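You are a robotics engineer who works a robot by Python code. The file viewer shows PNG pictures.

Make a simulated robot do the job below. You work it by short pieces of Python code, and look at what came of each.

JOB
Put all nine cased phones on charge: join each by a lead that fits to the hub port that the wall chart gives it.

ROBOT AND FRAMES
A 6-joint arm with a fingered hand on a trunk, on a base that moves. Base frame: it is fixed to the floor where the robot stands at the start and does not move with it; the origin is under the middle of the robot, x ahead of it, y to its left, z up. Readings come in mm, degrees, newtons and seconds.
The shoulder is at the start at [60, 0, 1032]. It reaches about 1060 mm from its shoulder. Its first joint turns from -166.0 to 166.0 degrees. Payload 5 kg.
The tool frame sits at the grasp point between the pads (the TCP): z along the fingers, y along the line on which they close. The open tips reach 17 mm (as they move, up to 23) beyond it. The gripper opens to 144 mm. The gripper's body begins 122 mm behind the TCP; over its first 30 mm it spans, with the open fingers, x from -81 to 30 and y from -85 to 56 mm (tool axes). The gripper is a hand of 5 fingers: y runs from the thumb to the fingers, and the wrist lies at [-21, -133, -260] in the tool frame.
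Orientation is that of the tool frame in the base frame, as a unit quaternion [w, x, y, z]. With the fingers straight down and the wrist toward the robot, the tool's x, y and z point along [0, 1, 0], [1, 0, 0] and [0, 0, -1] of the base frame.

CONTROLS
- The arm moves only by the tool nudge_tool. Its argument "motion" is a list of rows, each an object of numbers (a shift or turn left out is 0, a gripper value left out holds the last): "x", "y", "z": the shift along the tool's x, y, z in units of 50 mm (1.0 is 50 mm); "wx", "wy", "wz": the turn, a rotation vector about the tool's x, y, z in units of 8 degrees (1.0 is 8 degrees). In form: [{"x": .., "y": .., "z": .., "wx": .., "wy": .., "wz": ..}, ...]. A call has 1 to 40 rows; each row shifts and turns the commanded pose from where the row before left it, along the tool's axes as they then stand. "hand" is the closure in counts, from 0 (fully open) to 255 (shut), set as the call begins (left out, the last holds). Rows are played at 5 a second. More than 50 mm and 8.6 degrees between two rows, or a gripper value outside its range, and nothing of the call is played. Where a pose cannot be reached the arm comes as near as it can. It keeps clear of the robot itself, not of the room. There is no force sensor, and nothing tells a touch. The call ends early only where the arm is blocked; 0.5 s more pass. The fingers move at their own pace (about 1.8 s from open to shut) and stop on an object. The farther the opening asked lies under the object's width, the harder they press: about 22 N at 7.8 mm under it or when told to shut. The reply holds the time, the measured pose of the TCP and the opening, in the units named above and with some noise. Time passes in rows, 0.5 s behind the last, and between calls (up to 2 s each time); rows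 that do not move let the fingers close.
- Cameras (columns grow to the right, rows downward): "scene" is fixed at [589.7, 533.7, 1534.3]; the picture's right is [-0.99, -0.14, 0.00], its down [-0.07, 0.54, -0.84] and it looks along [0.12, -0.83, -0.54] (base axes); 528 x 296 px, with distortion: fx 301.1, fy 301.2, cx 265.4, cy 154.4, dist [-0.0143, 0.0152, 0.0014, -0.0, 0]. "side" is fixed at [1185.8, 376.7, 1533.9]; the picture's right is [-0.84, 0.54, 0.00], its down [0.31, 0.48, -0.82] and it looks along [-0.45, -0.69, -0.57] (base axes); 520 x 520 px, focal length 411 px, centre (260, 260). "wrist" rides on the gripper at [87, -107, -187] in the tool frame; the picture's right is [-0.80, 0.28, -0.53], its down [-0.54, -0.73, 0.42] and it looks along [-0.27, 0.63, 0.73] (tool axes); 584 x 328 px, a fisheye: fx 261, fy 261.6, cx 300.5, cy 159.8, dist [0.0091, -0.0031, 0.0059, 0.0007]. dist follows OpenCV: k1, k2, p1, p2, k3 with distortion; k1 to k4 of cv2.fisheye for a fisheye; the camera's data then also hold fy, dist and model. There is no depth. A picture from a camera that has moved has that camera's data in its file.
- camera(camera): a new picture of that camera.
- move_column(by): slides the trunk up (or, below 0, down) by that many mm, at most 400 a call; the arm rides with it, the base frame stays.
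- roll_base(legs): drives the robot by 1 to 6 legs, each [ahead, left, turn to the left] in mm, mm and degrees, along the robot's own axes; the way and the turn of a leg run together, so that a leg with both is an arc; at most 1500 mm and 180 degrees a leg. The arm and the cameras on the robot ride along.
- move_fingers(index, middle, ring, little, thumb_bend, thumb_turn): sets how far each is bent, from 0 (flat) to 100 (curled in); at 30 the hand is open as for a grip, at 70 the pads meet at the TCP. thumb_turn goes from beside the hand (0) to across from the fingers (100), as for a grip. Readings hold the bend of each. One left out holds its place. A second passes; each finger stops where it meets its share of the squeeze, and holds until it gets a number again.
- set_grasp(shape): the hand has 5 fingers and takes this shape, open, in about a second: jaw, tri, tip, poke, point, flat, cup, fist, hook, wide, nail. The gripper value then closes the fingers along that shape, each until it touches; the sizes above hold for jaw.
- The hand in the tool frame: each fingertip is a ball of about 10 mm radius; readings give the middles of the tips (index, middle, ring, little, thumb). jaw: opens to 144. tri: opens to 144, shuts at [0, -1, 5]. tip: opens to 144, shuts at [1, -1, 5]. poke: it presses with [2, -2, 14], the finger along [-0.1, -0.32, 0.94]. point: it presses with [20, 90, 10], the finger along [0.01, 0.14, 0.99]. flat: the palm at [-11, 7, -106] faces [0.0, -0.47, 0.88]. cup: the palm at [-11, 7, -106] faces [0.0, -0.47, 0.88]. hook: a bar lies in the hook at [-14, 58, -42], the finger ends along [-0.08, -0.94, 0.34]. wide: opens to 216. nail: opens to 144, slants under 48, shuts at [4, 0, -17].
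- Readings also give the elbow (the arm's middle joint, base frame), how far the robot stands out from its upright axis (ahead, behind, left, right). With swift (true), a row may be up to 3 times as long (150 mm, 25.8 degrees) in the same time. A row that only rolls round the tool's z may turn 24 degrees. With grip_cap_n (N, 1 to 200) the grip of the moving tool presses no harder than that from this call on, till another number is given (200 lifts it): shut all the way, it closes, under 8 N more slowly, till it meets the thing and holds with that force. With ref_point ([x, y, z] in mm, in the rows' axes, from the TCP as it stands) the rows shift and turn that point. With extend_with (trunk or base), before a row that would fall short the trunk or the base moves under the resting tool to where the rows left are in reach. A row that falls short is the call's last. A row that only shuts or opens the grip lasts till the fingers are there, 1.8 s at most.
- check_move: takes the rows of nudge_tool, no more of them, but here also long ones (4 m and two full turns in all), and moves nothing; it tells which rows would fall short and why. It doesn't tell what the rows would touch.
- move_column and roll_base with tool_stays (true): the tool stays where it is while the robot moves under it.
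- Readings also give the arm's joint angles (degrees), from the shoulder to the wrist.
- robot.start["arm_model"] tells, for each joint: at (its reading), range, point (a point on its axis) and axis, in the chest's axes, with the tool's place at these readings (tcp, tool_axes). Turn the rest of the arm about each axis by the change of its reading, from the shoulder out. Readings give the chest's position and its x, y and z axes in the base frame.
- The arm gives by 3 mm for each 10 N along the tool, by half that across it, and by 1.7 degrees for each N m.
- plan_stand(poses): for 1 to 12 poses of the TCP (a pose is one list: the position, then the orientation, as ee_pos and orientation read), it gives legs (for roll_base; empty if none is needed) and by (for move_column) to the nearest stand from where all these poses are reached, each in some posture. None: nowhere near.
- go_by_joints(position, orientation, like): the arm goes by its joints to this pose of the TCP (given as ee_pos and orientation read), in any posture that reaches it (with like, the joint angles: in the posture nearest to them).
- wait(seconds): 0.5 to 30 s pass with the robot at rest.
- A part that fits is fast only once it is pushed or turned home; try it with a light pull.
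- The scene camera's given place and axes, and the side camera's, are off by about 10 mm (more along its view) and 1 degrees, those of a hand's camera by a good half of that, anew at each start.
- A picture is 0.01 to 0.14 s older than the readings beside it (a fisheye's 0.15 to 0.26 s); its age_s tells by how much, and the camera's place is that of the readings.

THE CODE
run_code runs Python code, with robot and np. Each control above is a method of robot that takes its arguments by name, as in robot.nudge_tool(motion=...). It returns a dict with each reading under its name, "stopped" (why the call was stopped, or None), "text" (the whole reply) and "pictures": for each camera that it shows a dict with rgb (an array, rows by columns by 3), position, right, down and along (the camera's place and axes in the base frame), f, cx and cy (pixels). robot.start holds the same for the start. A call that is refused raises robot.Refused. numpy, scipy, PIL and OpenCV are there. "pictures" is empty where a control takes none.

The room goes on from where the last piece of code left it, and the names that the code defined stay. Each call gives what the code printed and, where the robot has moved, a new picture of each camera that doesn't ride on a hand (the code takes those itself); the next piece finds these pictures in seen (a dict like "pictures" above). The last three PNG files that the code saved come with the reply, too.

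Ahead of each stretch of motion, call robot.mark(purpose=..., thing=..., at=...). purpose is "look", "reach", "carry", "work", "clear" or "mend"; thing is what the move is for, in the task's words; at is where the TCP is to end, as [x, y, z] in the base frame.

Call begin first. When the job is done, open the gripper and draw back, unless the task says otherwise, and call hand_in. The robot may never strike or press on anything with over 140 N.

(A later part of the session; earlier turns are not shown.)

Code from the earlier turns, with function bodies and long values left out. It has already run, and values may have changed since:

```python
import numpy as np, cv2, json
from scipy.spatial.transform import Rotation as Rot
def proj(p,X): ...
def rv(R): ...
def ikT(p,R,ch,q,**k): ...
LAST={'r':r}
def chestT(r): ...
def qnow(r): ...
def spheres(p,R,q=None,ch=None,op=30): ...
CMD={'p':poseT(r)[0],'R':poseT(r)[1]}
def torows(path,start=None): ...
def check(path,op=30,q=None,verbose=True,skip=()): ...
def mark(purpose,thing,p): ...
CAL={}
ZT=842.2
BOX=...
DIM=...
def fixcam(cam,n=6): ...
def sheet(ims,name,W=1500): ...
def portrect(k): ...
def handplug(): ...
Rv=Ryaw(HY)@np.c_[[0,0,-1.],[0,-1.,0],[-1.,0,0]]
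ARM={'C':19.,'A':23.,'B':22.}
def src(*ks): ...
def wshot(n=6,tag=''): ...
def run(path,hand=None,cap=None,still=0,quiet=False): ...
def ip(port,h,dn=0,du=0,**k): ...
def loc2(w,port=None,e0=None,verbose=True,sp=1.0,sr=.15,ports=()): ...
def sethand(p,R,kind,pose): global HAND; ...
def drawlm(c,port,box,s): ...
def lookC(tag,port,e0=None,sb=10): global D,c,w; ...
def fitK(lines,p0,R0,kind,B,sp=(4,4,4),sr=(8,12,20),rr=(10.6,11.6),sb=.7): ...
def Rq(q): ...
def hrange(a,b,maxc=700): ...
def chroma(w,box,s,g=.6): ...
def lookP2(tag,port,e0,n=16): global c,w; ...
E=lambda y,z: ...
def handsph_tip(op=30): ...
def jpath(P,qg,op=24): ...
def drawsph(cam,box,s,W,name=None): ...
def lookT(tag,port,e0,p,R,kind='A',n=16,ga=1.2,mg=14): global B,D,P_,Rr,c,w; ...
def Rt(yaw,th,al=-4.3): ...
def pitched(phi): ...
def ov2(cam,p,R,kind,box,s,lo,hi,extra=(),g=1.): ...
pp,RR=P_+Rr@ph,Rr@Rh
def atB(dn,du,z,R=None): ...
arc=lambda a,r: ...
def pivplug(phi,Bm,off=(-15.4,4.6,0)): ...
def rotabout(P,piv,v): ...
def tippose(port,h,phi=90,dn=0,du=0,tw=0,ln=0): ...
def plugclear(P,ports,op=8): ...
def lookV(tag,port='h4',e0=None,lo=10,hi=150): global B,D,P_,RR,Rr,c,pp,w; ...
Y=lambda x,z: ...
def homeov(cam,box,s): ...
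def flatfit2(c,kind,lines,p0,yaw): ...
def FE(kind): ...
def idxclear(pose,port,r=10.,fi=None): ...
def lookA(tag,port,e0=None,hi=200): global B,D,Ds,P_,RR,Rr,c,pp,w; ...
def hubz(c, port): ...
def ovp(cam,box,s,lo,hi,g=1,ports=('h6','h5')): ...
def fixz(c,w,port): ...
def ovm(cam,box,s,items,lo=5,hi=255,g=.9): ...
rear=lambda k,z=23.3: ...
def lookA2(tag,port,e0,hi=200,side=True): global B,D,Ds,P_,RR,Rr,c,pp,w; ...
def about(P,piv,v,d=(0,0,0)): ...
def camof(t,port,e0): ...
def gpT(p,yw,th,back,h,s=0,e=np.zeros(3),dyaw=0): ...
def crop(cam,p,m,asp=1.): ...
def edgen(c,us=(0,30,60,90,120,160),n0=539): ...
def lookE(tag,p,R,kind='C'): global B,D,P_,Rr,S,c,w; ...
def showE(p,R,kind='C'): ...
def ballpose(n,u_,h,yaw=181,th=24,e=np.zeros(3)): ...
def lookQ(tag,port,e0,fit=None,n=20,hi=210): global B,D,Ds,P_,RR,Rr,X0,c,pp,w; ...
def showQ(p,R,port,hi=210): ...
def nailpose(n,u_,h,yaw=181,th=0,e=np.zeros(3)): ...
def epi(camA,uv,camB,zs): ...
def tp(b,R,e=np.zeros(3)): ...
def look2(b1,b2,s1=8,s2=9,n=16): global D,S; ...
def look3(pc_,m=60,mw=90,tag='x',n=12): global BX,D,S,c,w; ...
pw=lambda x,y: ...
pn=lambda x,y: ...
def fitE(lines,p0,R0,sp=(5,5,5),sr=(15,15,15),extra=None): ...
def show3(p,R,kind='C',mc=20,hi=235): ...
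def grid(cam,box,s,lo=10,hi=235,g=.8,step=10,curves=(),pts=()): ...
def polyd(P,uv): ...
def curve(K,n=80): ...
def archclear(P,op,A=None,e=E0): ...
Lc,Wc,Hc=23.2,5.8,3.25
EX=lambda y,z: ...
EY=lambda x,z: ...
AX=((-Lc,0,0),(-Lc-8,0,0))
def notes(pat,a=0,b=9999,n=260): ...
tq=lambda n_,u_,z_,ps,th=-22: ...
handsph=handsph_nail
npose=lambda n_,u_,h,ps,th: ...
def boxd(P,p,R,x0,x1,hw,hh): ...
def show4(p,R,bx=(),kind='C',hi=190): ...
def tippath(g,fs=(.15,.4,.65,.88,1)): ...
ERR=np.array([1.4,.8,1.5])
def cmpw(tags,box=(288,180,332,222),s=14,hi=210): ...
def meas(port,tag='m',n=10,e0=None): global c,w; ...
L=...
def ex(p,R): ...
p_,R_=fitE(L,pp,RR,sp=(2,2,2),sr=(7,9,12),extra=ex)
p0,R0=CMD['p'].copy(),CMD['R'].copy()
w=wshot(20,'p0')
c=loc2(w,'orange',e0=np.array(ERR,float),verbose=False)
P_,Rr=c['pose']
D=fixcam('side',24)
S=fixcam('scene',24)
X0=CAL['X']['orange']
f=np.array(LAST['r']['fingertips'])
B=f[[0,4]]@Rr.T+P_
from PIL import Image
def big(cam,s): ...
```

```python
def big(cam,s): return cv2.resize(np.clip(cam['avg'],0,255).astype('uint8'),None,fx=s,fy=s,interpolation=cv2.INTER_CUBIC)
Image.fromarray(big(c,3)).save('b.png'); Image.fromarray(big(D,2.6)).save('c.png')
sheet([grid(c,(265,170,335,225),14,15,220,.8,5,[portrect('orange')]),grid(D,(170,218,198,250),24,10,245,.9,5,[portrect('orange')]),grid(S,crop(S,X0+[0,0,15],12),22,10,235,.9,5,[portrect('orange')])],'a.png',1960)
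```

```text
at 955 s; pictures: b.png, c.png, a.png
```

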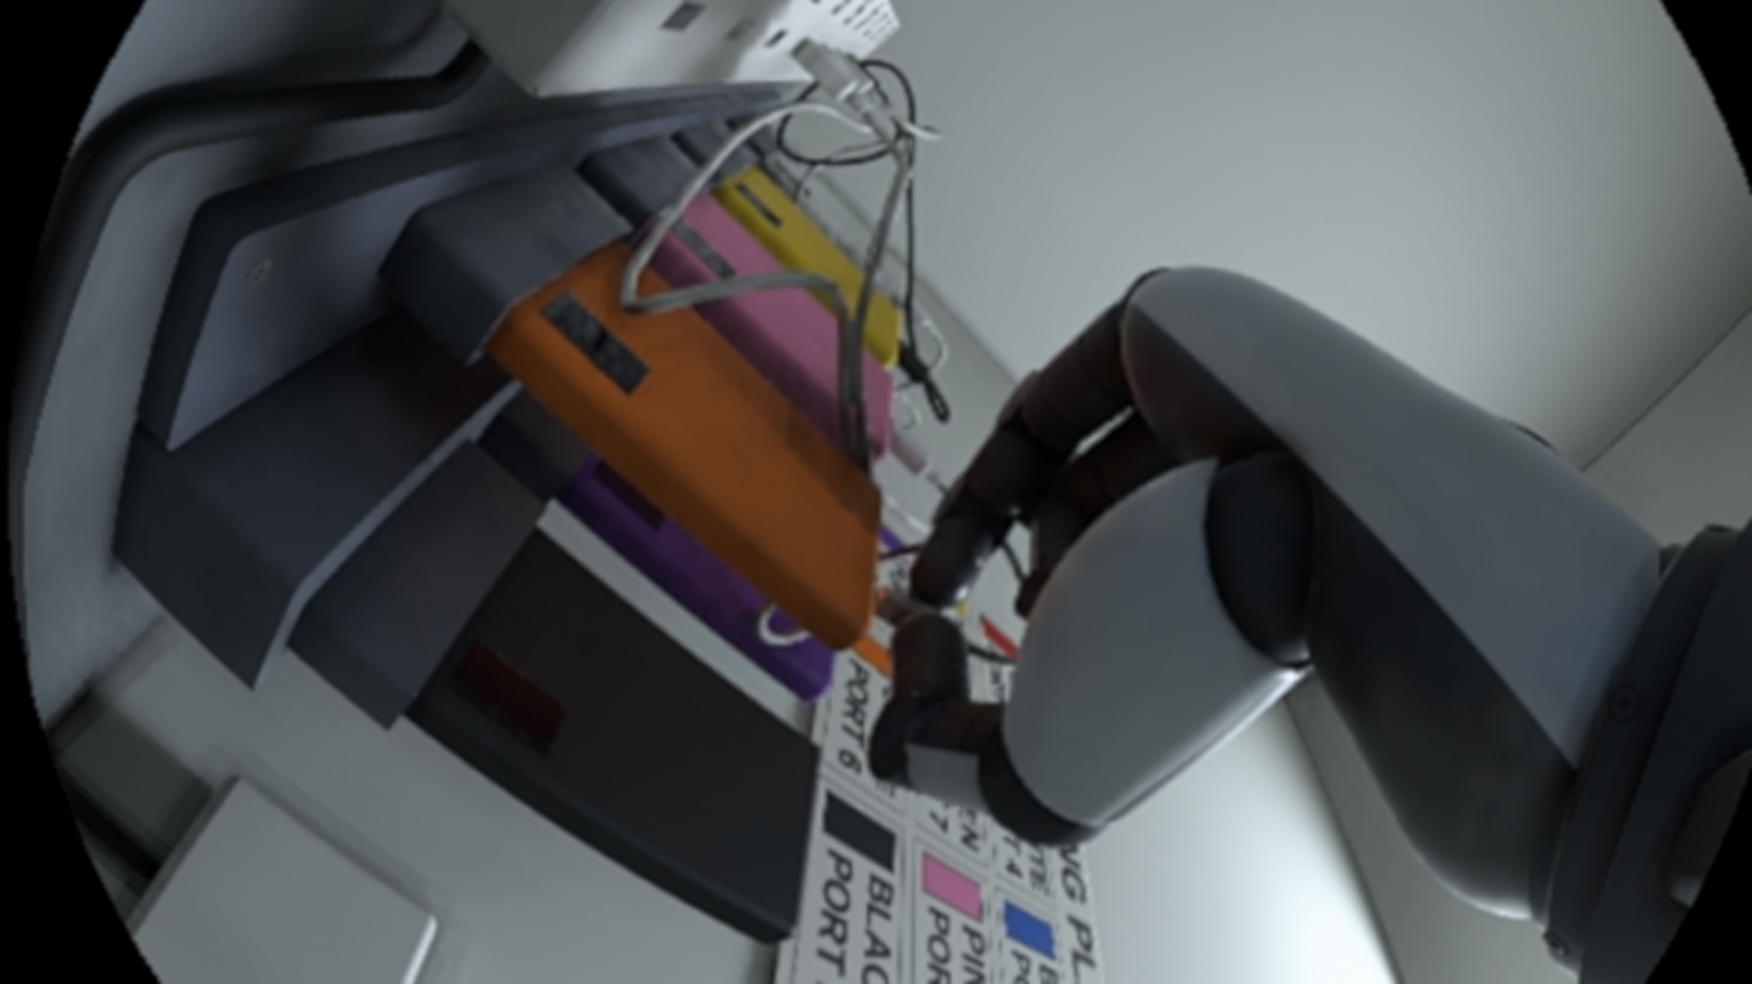

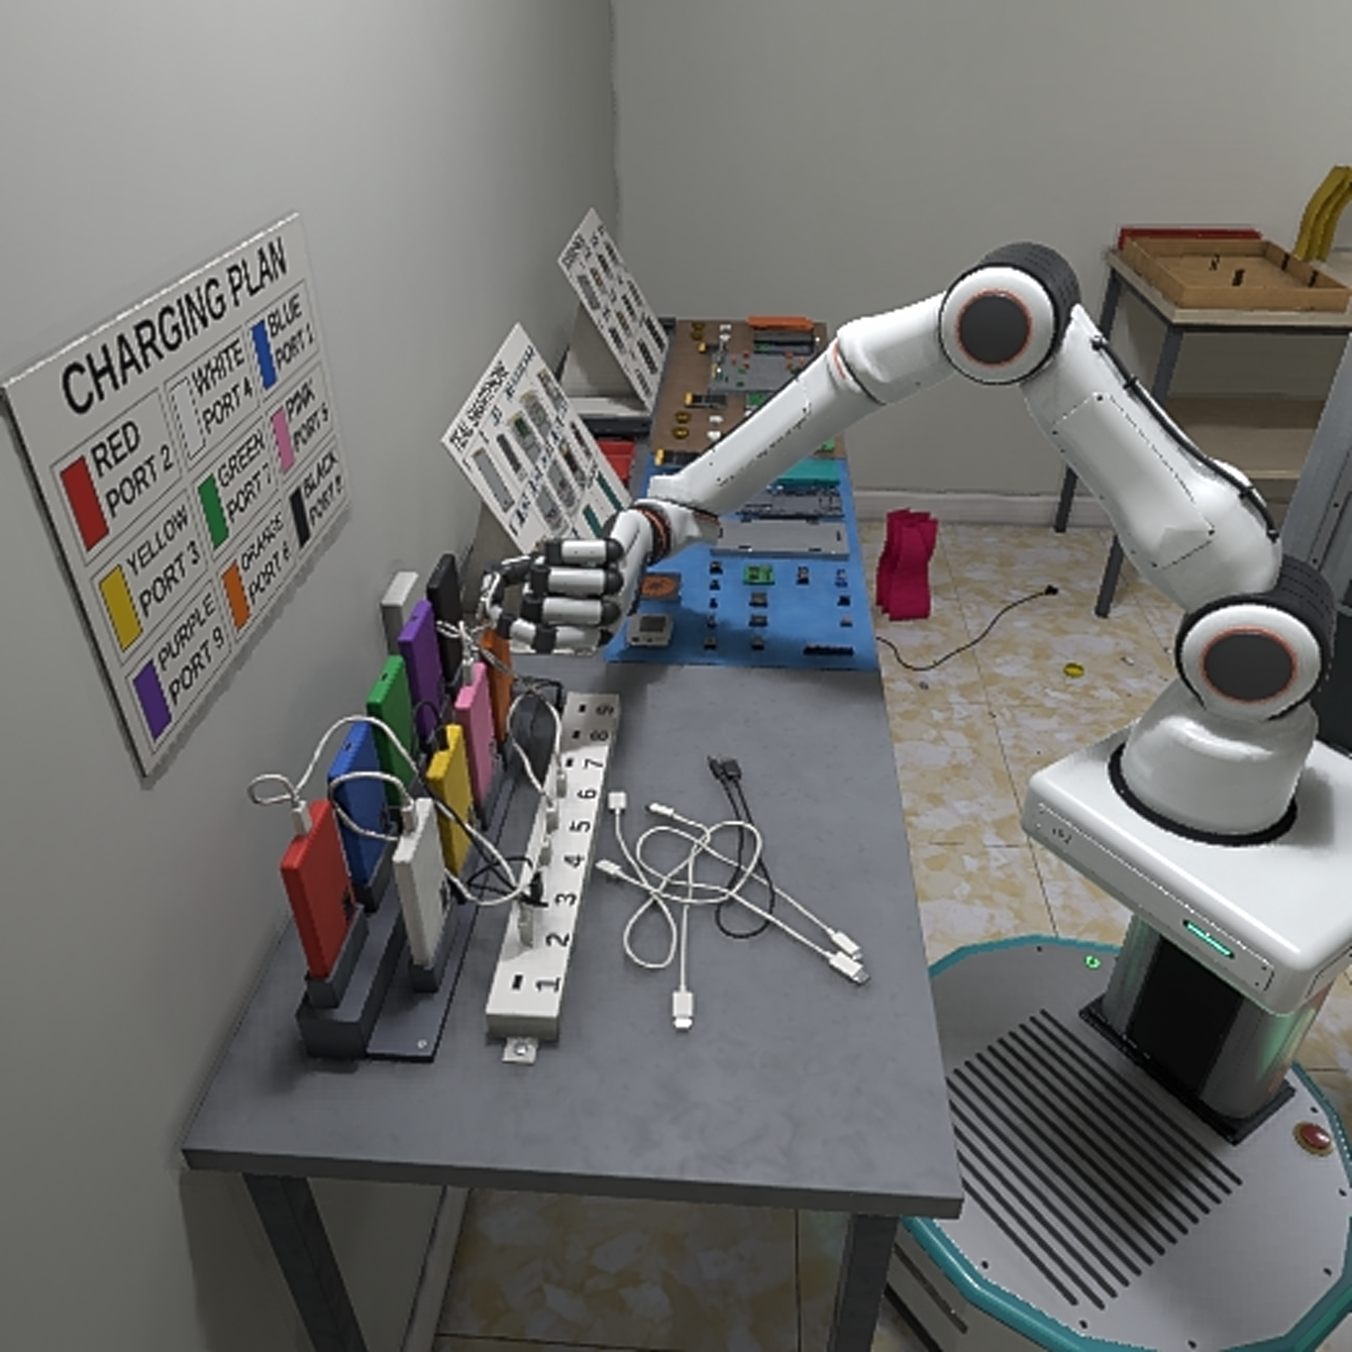

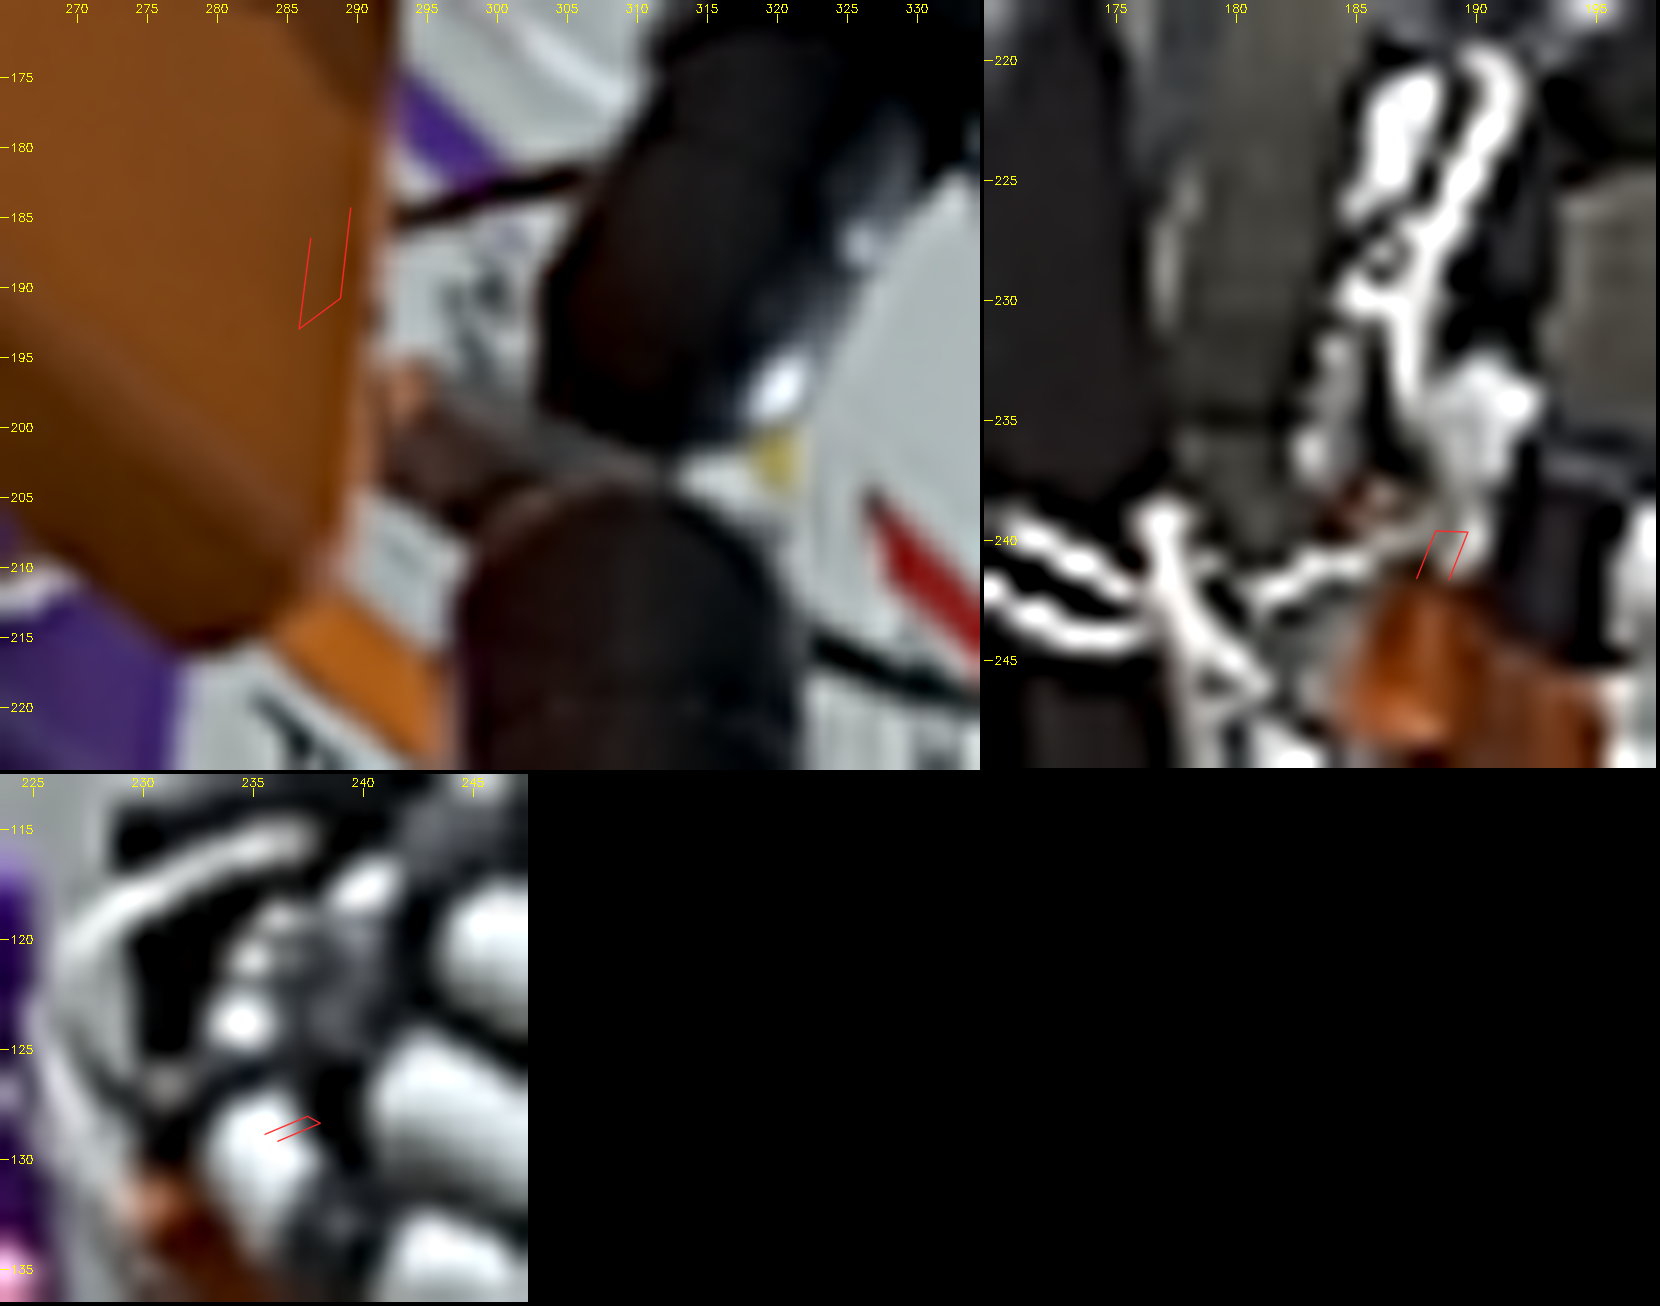

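```python
ph,Rh=handplug(); pp,RR=P_+Rr@ph,Rr@Rh
L=[(c,*EX(-Wc+.4,Hc-.4),(296.5,197.5),.5),(c,*EX(-Wc+.4,Hc-.4),(303,199.9),.5),(c,*EX(Wc-.4,-Hc+.4),(292.6,204),.5),(c,*EX(Wc-.4,-Hc+.4),(297.6,207.3),.5),
   (c,*EX(Wc-.6,Hc-.5),(296,199.8),.7),(c,*EX(Wc-.6,Hc-.5),(303,203),.7),(c,*EY(-.2,Hc-.3),(295.5,198),.7),(c,(0,Wc-.3,-Hc),(0,Wc-.3,Hc),(293.3,201),.6),
   (D,*AX,(184.2,232),1.),(D,*AX,(184,237),1.)]
def ex(p,R):
    q=np.abs((B-p)@R)[:,1:]; return list((np.linalg.norm(np.maximum(0,q-[4.3,1.75]),axis=1)-11.3)/1.5)
R0=Rot.from_rotvec(np.radians([0,-15,-15])).as_matrix()@RR
p_,R_=fitE(L,pp+[5,0,-3],R0,sp=(6,6,6),sr=(15,15,20),extra=ex); print('tip',(p_+6.5*R_[:,0]-X0).round(1),'rot',np.degrees(rv(R_@Rv.T)).round(1),'balls',((B-p_)@R_).round(1)); 
sheet([ov2(c,p_,R_,'C',(283,182,330,220),20,15,170,[portrect('orange')],g=.7),ov2(D,p_,R_,'C',(174,220,196,248),22,10,245,[portrect('orange')],g=.9),ov2(S,p_,R_,'C',(222,112,244,138),22,10,235,[portrect('orange')],g=.9)],'a.png',1960)
```

```text
v [  2.9   4.5   3.4   7.2  -1.4 -10.7] sd [ 1.3  2.6  2.4 10.2  6.6  4.9] res [ 1.1 -0.7 -1.   0.2  0.8  0.2 -0.7 -0.3 -1.7 -0.8  0.8  0.3]
p [947.3 158.  165.1] ypr [   7.    74.1 -149.3]
tip [9.  4.  6.8] rot [  5.1 -15.2 -23.2] balls [[-12.9  -3.5  14.2]
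 [-15.2  16.1  -2. ]]
at 955 s; pictures: a.png
```

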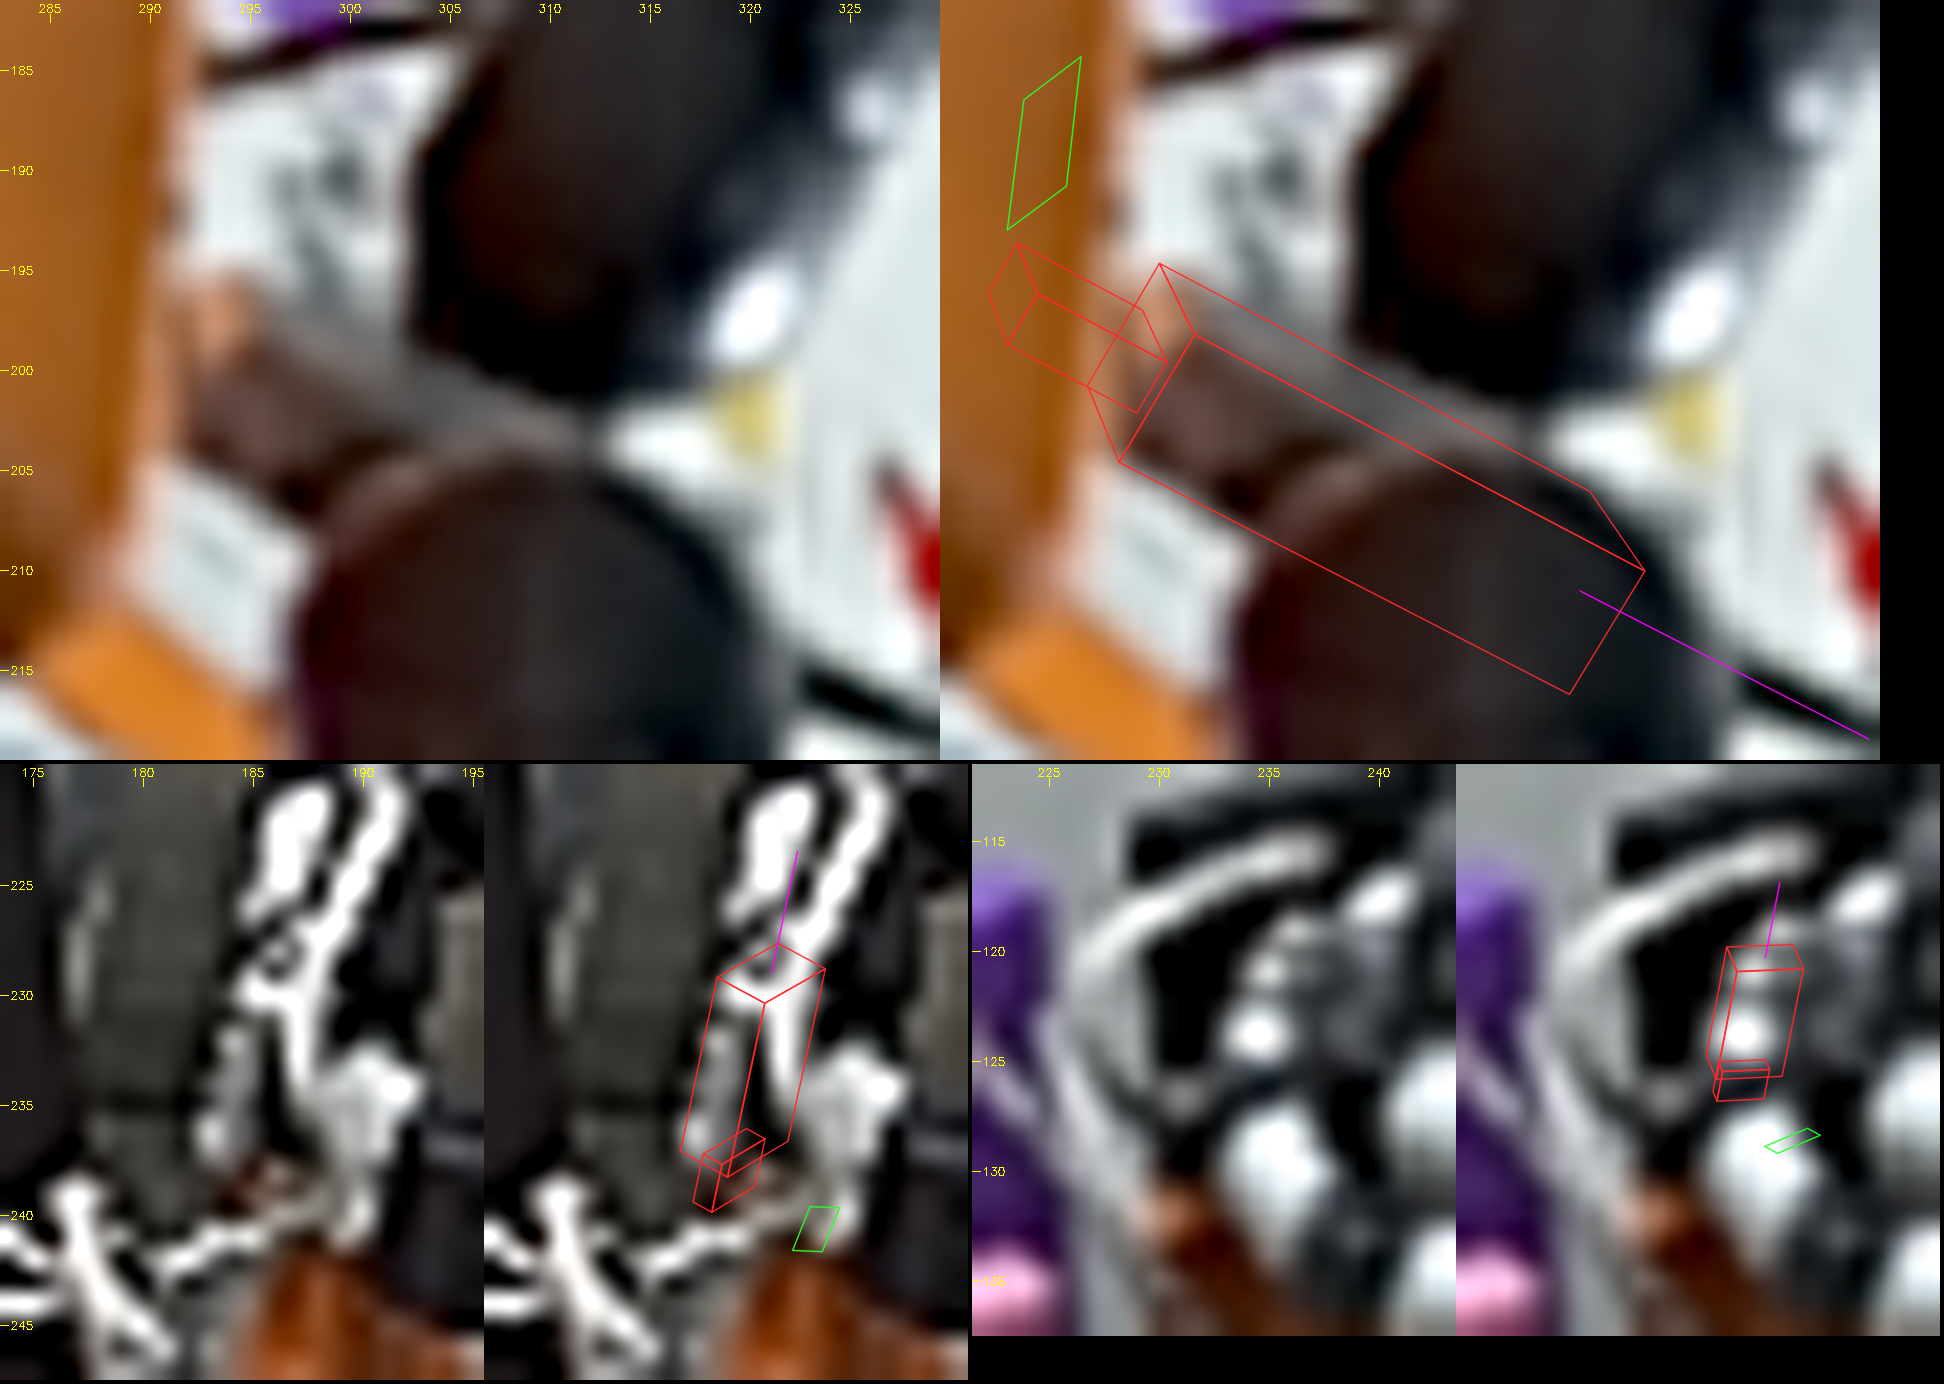

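```python
sethand(p_,R_,'C',c['pose']); ERR=np.array([.4,.9,1.5])
def phclear(p,R,X0,op=4):
    W=spheres(p,R,None,None,op); d=np.linalg.norm(np.maximum(0,np.abs(W[:,:3]-X0-[0,0,-70])-[7.35,35,70]),axis=1)-W[:,3]; return d.min().round(1),int(d.argmin())
for h in (7,0,-4):
    g=ip('orange',h); print(h,'pitch',np.degrees(np.arcsin(-g[1][2,2])).round(1),'yaw',np.degrees(np.arctan2(-g[1][0,1],g[1][1,1])).round(1),phclear(*g,X0))
path=tippath(ip('orange',7),fs=(.08,.22,.4,.6,.8,.93,1)); _,wo,_=check(path,6); print(robot.check_move(motion=torows(path))['text'][:100]); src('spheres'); print(BOX)
```

```text
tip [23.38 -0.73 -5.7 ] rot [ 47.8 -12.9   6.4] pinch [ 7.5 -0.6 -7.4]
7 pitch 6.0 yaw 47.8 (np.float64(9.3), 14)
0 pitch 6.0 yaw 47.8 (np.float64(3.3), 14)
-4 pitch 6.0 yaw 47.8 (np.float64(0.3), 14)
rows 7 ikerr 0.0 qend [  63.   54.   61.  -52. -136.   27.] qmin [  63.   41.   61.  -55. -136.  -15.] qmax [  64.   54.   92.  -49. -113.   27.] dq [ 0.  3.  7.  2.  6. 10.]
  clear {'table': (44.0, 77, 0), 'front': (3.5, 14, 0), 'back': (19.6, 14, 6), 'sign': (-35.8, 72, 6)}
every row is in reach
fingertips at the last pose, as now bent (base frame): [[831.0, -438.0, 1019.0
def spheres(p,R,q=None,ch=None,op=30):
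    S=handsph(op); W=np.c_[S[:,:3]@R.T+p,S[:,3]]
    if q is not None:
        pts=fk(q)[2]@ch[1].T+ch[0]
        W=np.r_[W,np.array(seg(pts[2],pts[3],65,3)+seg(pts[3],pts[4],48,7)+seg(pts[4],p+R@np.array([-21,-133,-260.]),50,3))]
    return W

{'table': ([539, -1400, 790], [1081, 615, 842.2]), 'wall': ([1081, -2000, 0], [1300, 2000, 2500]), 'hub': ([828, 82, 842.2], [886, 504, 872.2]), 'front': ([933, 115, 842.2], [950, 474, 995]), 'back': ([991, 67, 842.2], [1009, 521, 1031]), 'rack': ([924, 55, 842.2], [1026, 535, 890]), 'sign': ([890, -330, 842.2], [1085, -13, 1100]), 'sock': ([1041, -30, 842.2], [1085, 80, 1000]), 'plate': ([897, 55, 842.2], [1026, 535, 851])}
at 955 s; pictures: scene, side
```

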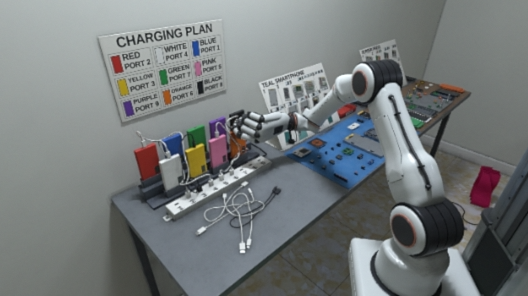

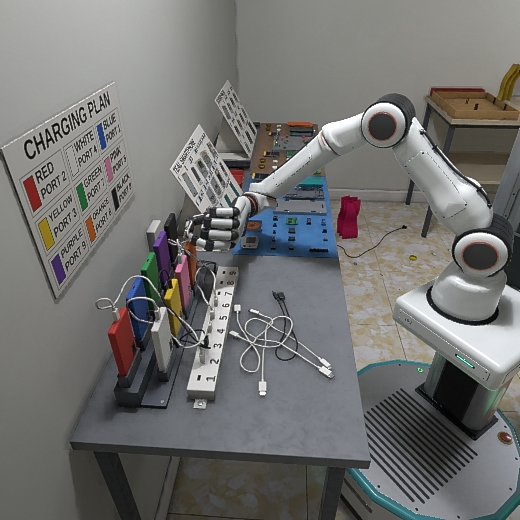

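```python
def signclear(p,R,q=None,op=6):
    ch=chestT(LAST['r']); q,_,_=ikT(p,R,ch,qnow(LAST['r']) if q is None else q); W=spheres(p,R,q,ch,op)
    a=np.array([859,-19,ZT]); e1=np.array([1019,-38,1109.])-a; L1=np.linalg.norm(e1); e1/=L1; e2=np.array([0,-1,0.]); e2-=e1*(e1@e2); e2/=np.linalg.norm(e2)
    d=W[:,:3]-a; s=np.clip(d@e1,0,L1); t=np.clip(d@e2,0,350); dd=np.linalg.norm(d-s[:,None]*e1-t[:,None]*e2,axis=1)-W[:,3]; return dd.min().round(1),int(dd.argmin())
print([signclear(*g) for g in path[::2]],signclear(*ip('orange',-4)))
if min(signclear(*path[-1])[0],signclear(*ip('orange',-4))[0])>10:
    mark('mend','orange phone plug, turned upright over its socket',path[-1][0]); run(path,still=1,quiet=True); RV=[]; lookQ('p1','orange',ERR)
```

```text
[(np.float64(28.9), 76), (np.float64(23.0), 76), (np.float64(11.1), 76), (np.float64(3.0), 77)] (np.float64(-2.6), 77)
at 955 s; pictures: none, as the robot has not moved
```

```python
Sx=handsph(6); print(Sx[68:].round(0)); g=ip('orange',-4); W=spheres(*g,None,None,6); print(W[72:].round(0))
W0=spheres(P_,Rr,None,None,6)
sg=np.array([[859,-19,ZT],[1019,-38,1109],[1019,-338,1109],[859,-319,ZT],[859,-19,ZT]])
sheet([grid(D,(160,110,290,280),7,curves=[sg],pts=[[x] for x in W0[72:,:3]]),grid(S,(225,55,345,165),8,curves=[sg],pts=[[x] for x in W0[72:,:3]]),grid(c,(0,200,300,328),5,step=20,curves=[np.linspace(sg[0],sg[1],30),np.linspace(sg[0],sg[3],30)])],'a.png',1960)
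```

```text
[[ -51.    3. -133.   24.]
 [ -49.  -16. -144.   24.]
 [ -47.  -36. -154.   24.]
 [ -44.  -55. -165.   24.]
 [ -21.  -75. -183.   46.]
 [ -21.  -94. -209.   46.]
 [ -21. -114. -234.   46.]
 [ -21. -133. -260.   46.]
 [  92. -116. -191.   20.]
 [  97. -126. -204.   20.]
 [ -21.  -90. -200.   10.]
 [  -5.  -94. -200.   10.]
 [  11.  -99. -200.   10.]
 [  27. -103. -200.   10.]
 [  44. -107. -200.   10.]
 [  60. -111. -200.   10.]
 [  76. -116. -200.   10.]
 [  92. -120. -200.   10.]]
[[ 880.  -24. 1051.   46.]
 [ 877.  -56. 1053.   46.]
 [ 874.  -88. 1056.   46.]
 [ 871. -120. 1058.   46.]
 [ 896.  -66.  939.   20.]
 [ 894.  -82.  935.   20.]
 [ 880.  -47. 1052.   10.]
 [ 882.  -51. 1036.   10.]
 [ 883.  -55. 1020.   10.]
 [ 885.  -59. 1004.   10.]
 [ 887.  -63.  988.   10.]
 [ 889.  -67.  972.   10.]
 [ 891.  -71.  956.   10.]
 [ 893.  -75.  940.   10.]]
at 955 s; pictures: a.png
```

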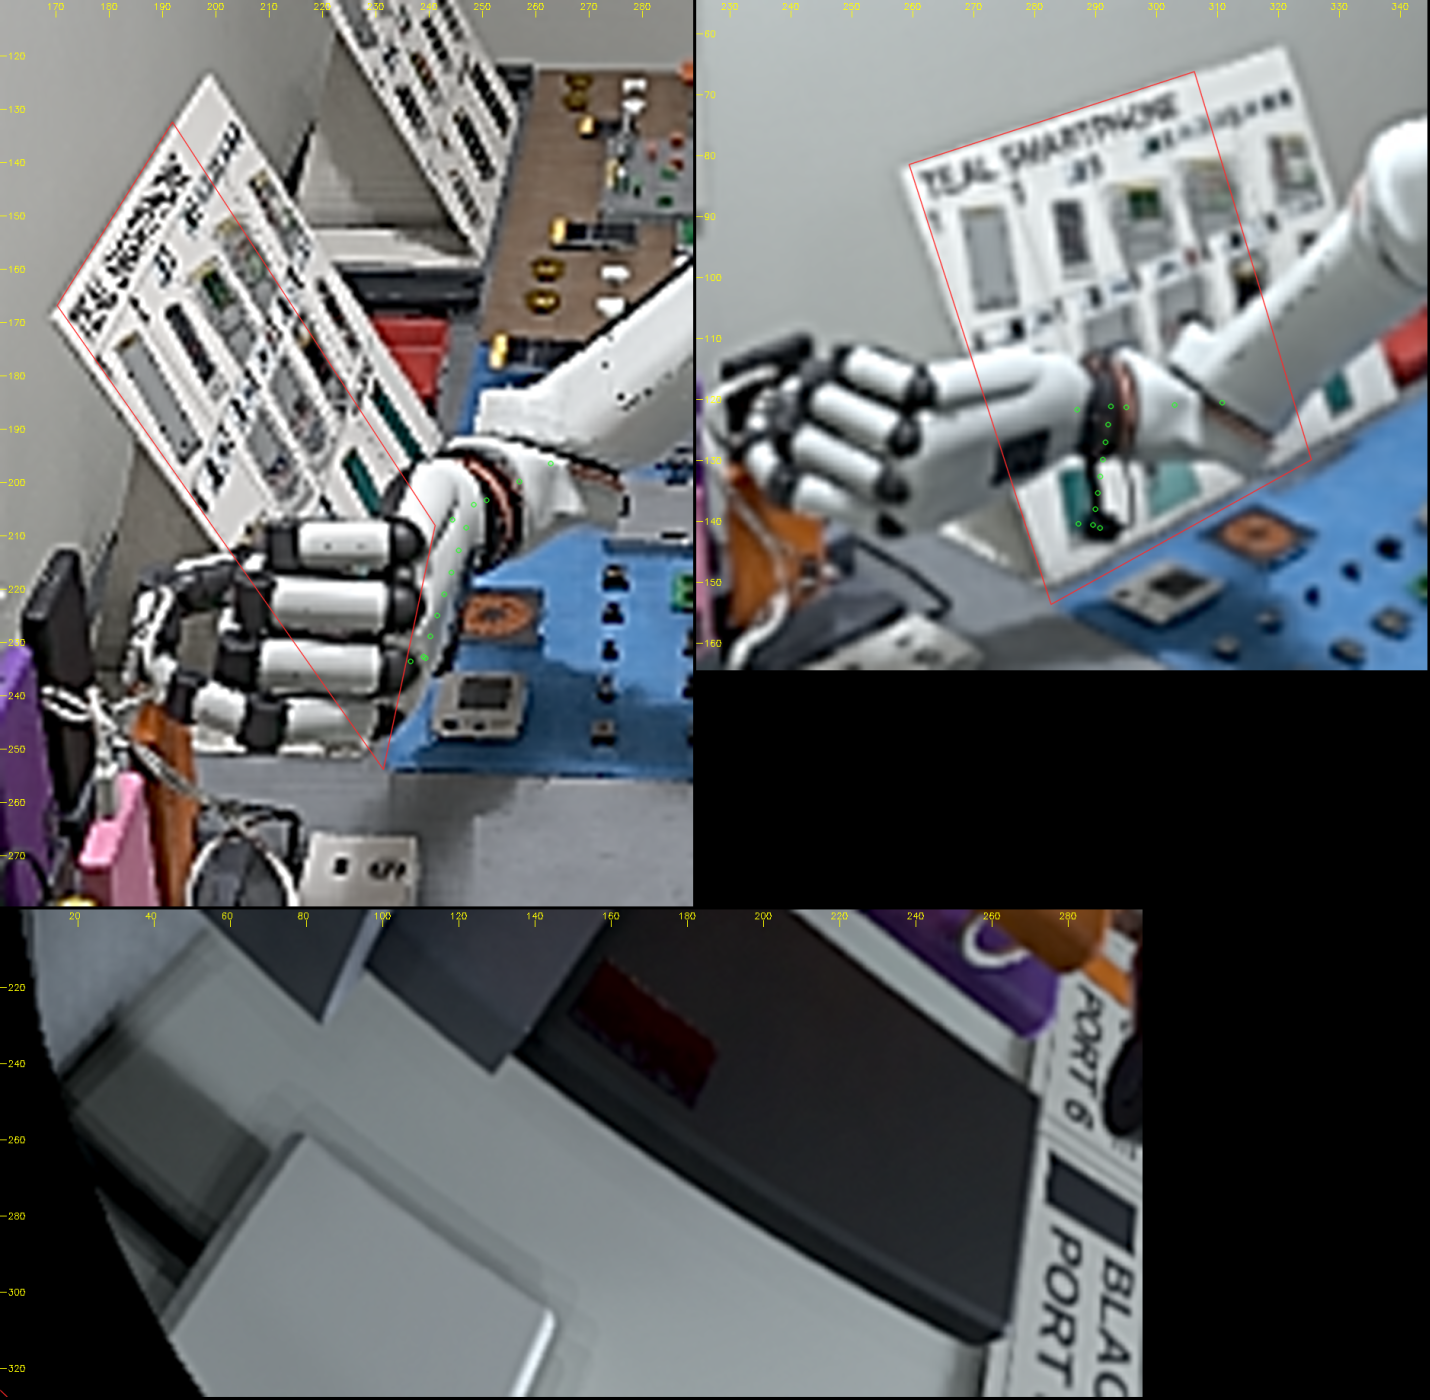

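```python
path=tippath(ip('orange',7,tw=-5,lean=2),fs=(.08,.22,.4,.6,.8,.93,1)); print([signclear(*g) for g in path[::2]],signclear(*ip('orange',-4,tw=-5,lean=2)),phclear(*ip('orange',-4,tw=-5,lean=2),X0))
if min(signclear(*path[-1])[0],signclear(*ip('orange',-4,tw=-5,lean=2))[0])>10:
    mark('mend','orange phone plug, turned upright over its socket',path[-1][0]); run(path,still=1,quiet=True); RV=[]; lookQ('p1','orange',ERR)
```

```text
[(np.float64(30.3), 76), (np.float64(30.0), 76), (np.float64(25.8), 76), (np.float64(22.2), 76)] (np.float64(16.5), 76) (np.float64(-1.0), 14)
p1 err [-0.01  1.39 -0.78] sd [0.28 0.35 0.32] read [ 1.4 -0.5 -0.6] w 3.2 [  4.9  12.4 -14.6] [  2.8 -12.7 -18.6] balls [[-13.6, 5.1, 24.6], [0.9, -15.8, 26.5]] pitch 7.7 yaw 43.0
tip-socket [-0.35  0.28  4.76] lat 0.42 along 0.17 plug rot [-0.5  1.9 -4.8]
at 957 s; pictures: scene, side, a.png
```

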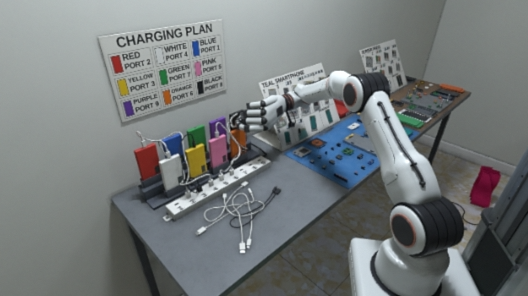

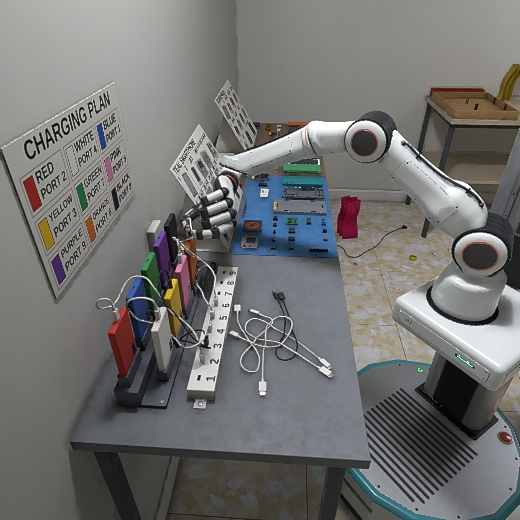

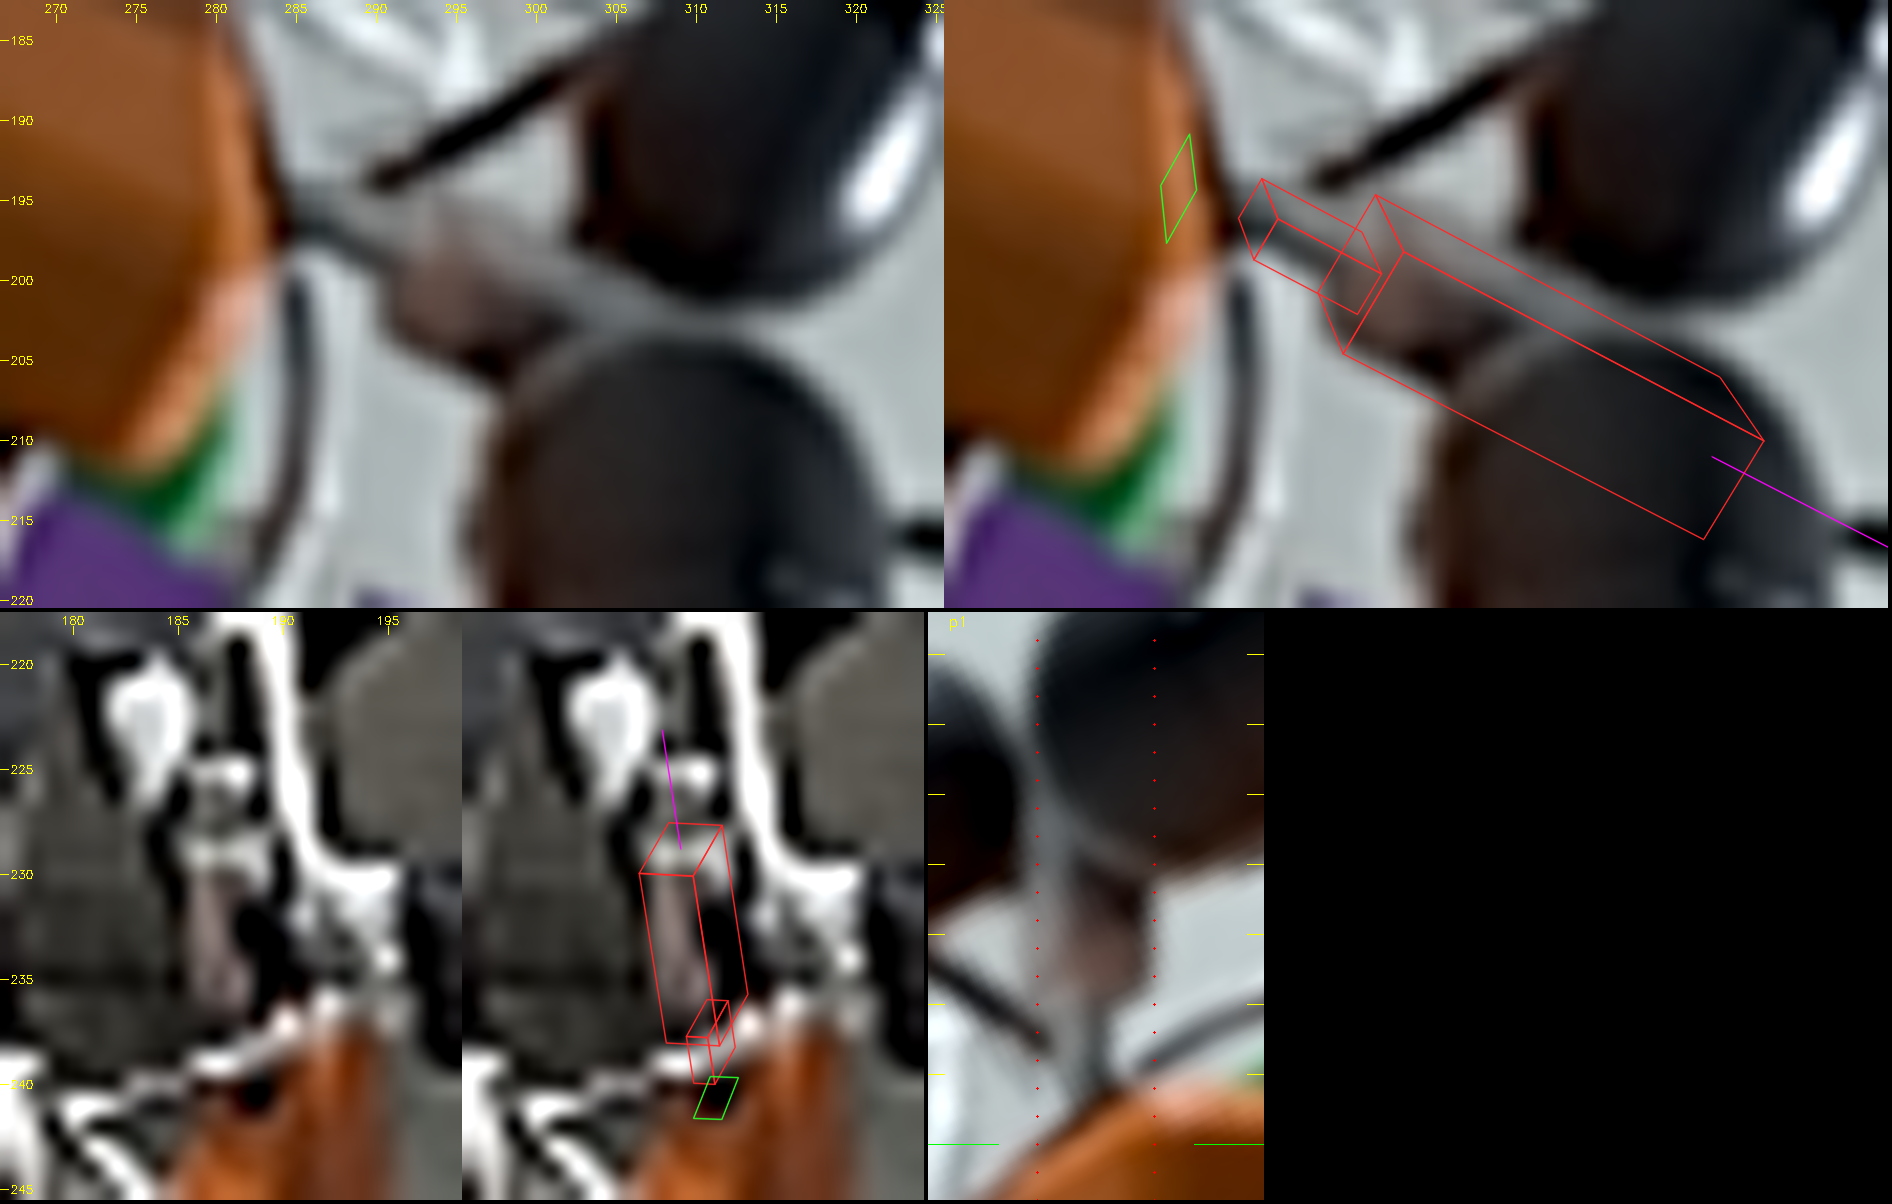

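```python
D=fixcam('side',48); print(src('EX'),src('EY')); print(RR.round(2))
a=D['avg'].astype(float)
np.set_printoptions(linewidth=200)
print('cols',list(range(183,193)))
for v in range(226,245): print(v,a[v,183:193].mean(1).round(0).astype(int),(a[v,183:193,0]-a[v,183:193,2]).round(0).astype(int))
for nm,pt in dict(s=X0).items(): print(proj(D,pt).round(2))
sg=1 if RR[1,1]>0 else -1
for x in(-Lc,0,6.5):
    hw,hh=(Wc,Hc) if x<=0 else (4.15,1.3)
    print(x,proj(D,pp+np.array([[x,sg*hw,-hh],[x,sg*hw,hh],[x,-sg*hw,-hh],[x,-sg*hw,hh]])@RR.T).round(1).tolist())
print('d/dn,du,dz',[(proj(D,X0+d)-proj(D,X0)).round(2) for d in np.eye(3)],'wrist',[(proj(c,X0+d)-proj(c,X0)).round(2) for d in np.eye(3)])
sheet([ov2(c,pp,RR,'C',(278,186,310,212),29,30,190,[portrect('orange')],g=.9),ov2(D,pp,RR,'C',(181,222,195,245),30,10,200,[portrect('orange')],g=.8)],'a.png',1960)
```

```text
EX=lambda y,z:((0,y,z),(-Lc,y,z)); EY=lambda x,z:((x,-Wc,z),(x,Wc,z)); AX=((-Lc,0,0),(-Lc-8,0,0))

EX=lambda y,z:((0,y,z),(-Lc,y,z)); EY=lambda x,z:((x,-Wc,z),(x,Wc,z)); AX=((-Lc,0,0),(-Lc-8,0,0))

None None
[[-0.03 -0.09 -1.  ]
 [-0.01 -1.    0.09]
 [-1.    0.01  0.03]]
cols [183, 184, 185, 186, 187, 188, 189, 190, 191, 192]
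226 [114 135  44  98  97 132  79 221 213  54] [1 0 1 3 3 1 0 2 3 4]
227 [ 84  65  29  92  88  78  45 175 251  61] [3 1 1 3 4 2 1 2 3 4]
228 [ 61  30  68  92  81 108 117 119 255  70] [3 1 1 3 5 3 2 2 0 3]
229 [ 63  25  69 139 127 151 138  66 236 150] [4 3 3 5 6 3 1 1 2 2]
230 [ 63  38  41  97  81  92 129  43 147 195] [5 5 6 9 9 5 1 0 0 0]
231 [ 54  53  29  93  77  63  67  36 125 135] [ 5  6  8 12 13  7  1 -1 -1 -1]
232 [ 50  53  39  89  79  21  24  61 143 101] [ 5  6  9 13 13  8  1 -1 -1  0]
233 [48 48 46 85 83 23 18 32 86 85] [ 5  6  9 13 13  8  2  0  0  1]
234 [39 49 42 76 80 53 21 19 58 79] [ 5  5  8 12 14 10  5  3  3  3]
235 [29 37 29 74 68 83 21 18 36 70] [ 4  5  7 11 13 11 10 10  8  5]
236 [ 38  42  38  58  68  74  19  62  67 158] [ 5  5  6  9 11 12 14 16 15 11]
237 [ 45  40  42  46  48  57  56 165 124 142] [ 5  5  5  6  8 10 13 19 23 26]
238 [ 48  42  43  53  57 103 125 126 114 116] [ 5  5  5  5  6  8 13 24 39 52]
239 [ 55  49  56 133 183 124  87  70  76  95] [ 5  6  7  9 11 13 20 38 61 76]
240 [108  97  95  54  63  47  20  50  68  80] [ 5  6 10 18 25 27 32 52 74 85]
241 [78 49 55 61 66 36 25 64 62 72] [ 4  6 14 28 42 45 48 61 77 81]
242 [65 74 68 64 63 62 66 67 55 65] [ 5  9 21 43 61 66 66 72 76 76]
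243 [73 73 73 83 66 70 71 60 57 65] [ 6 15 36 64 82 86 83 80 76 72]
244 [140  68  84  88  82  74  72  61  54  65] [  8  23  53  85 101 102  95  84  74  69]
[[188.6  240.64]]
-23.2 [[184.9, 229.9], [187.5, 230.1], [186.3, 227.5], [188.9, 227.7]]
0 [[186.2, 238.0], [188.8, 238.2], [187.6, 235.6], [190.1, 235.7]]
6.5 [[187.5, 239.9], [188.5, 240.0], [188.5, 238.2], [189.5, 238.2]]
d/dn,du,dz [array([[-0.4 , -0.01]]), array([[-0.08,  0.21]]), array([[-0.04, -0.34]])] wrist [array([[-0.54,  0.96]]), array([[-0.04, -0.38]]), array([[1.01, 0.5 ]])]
at 957 s; pictures: a.png
```

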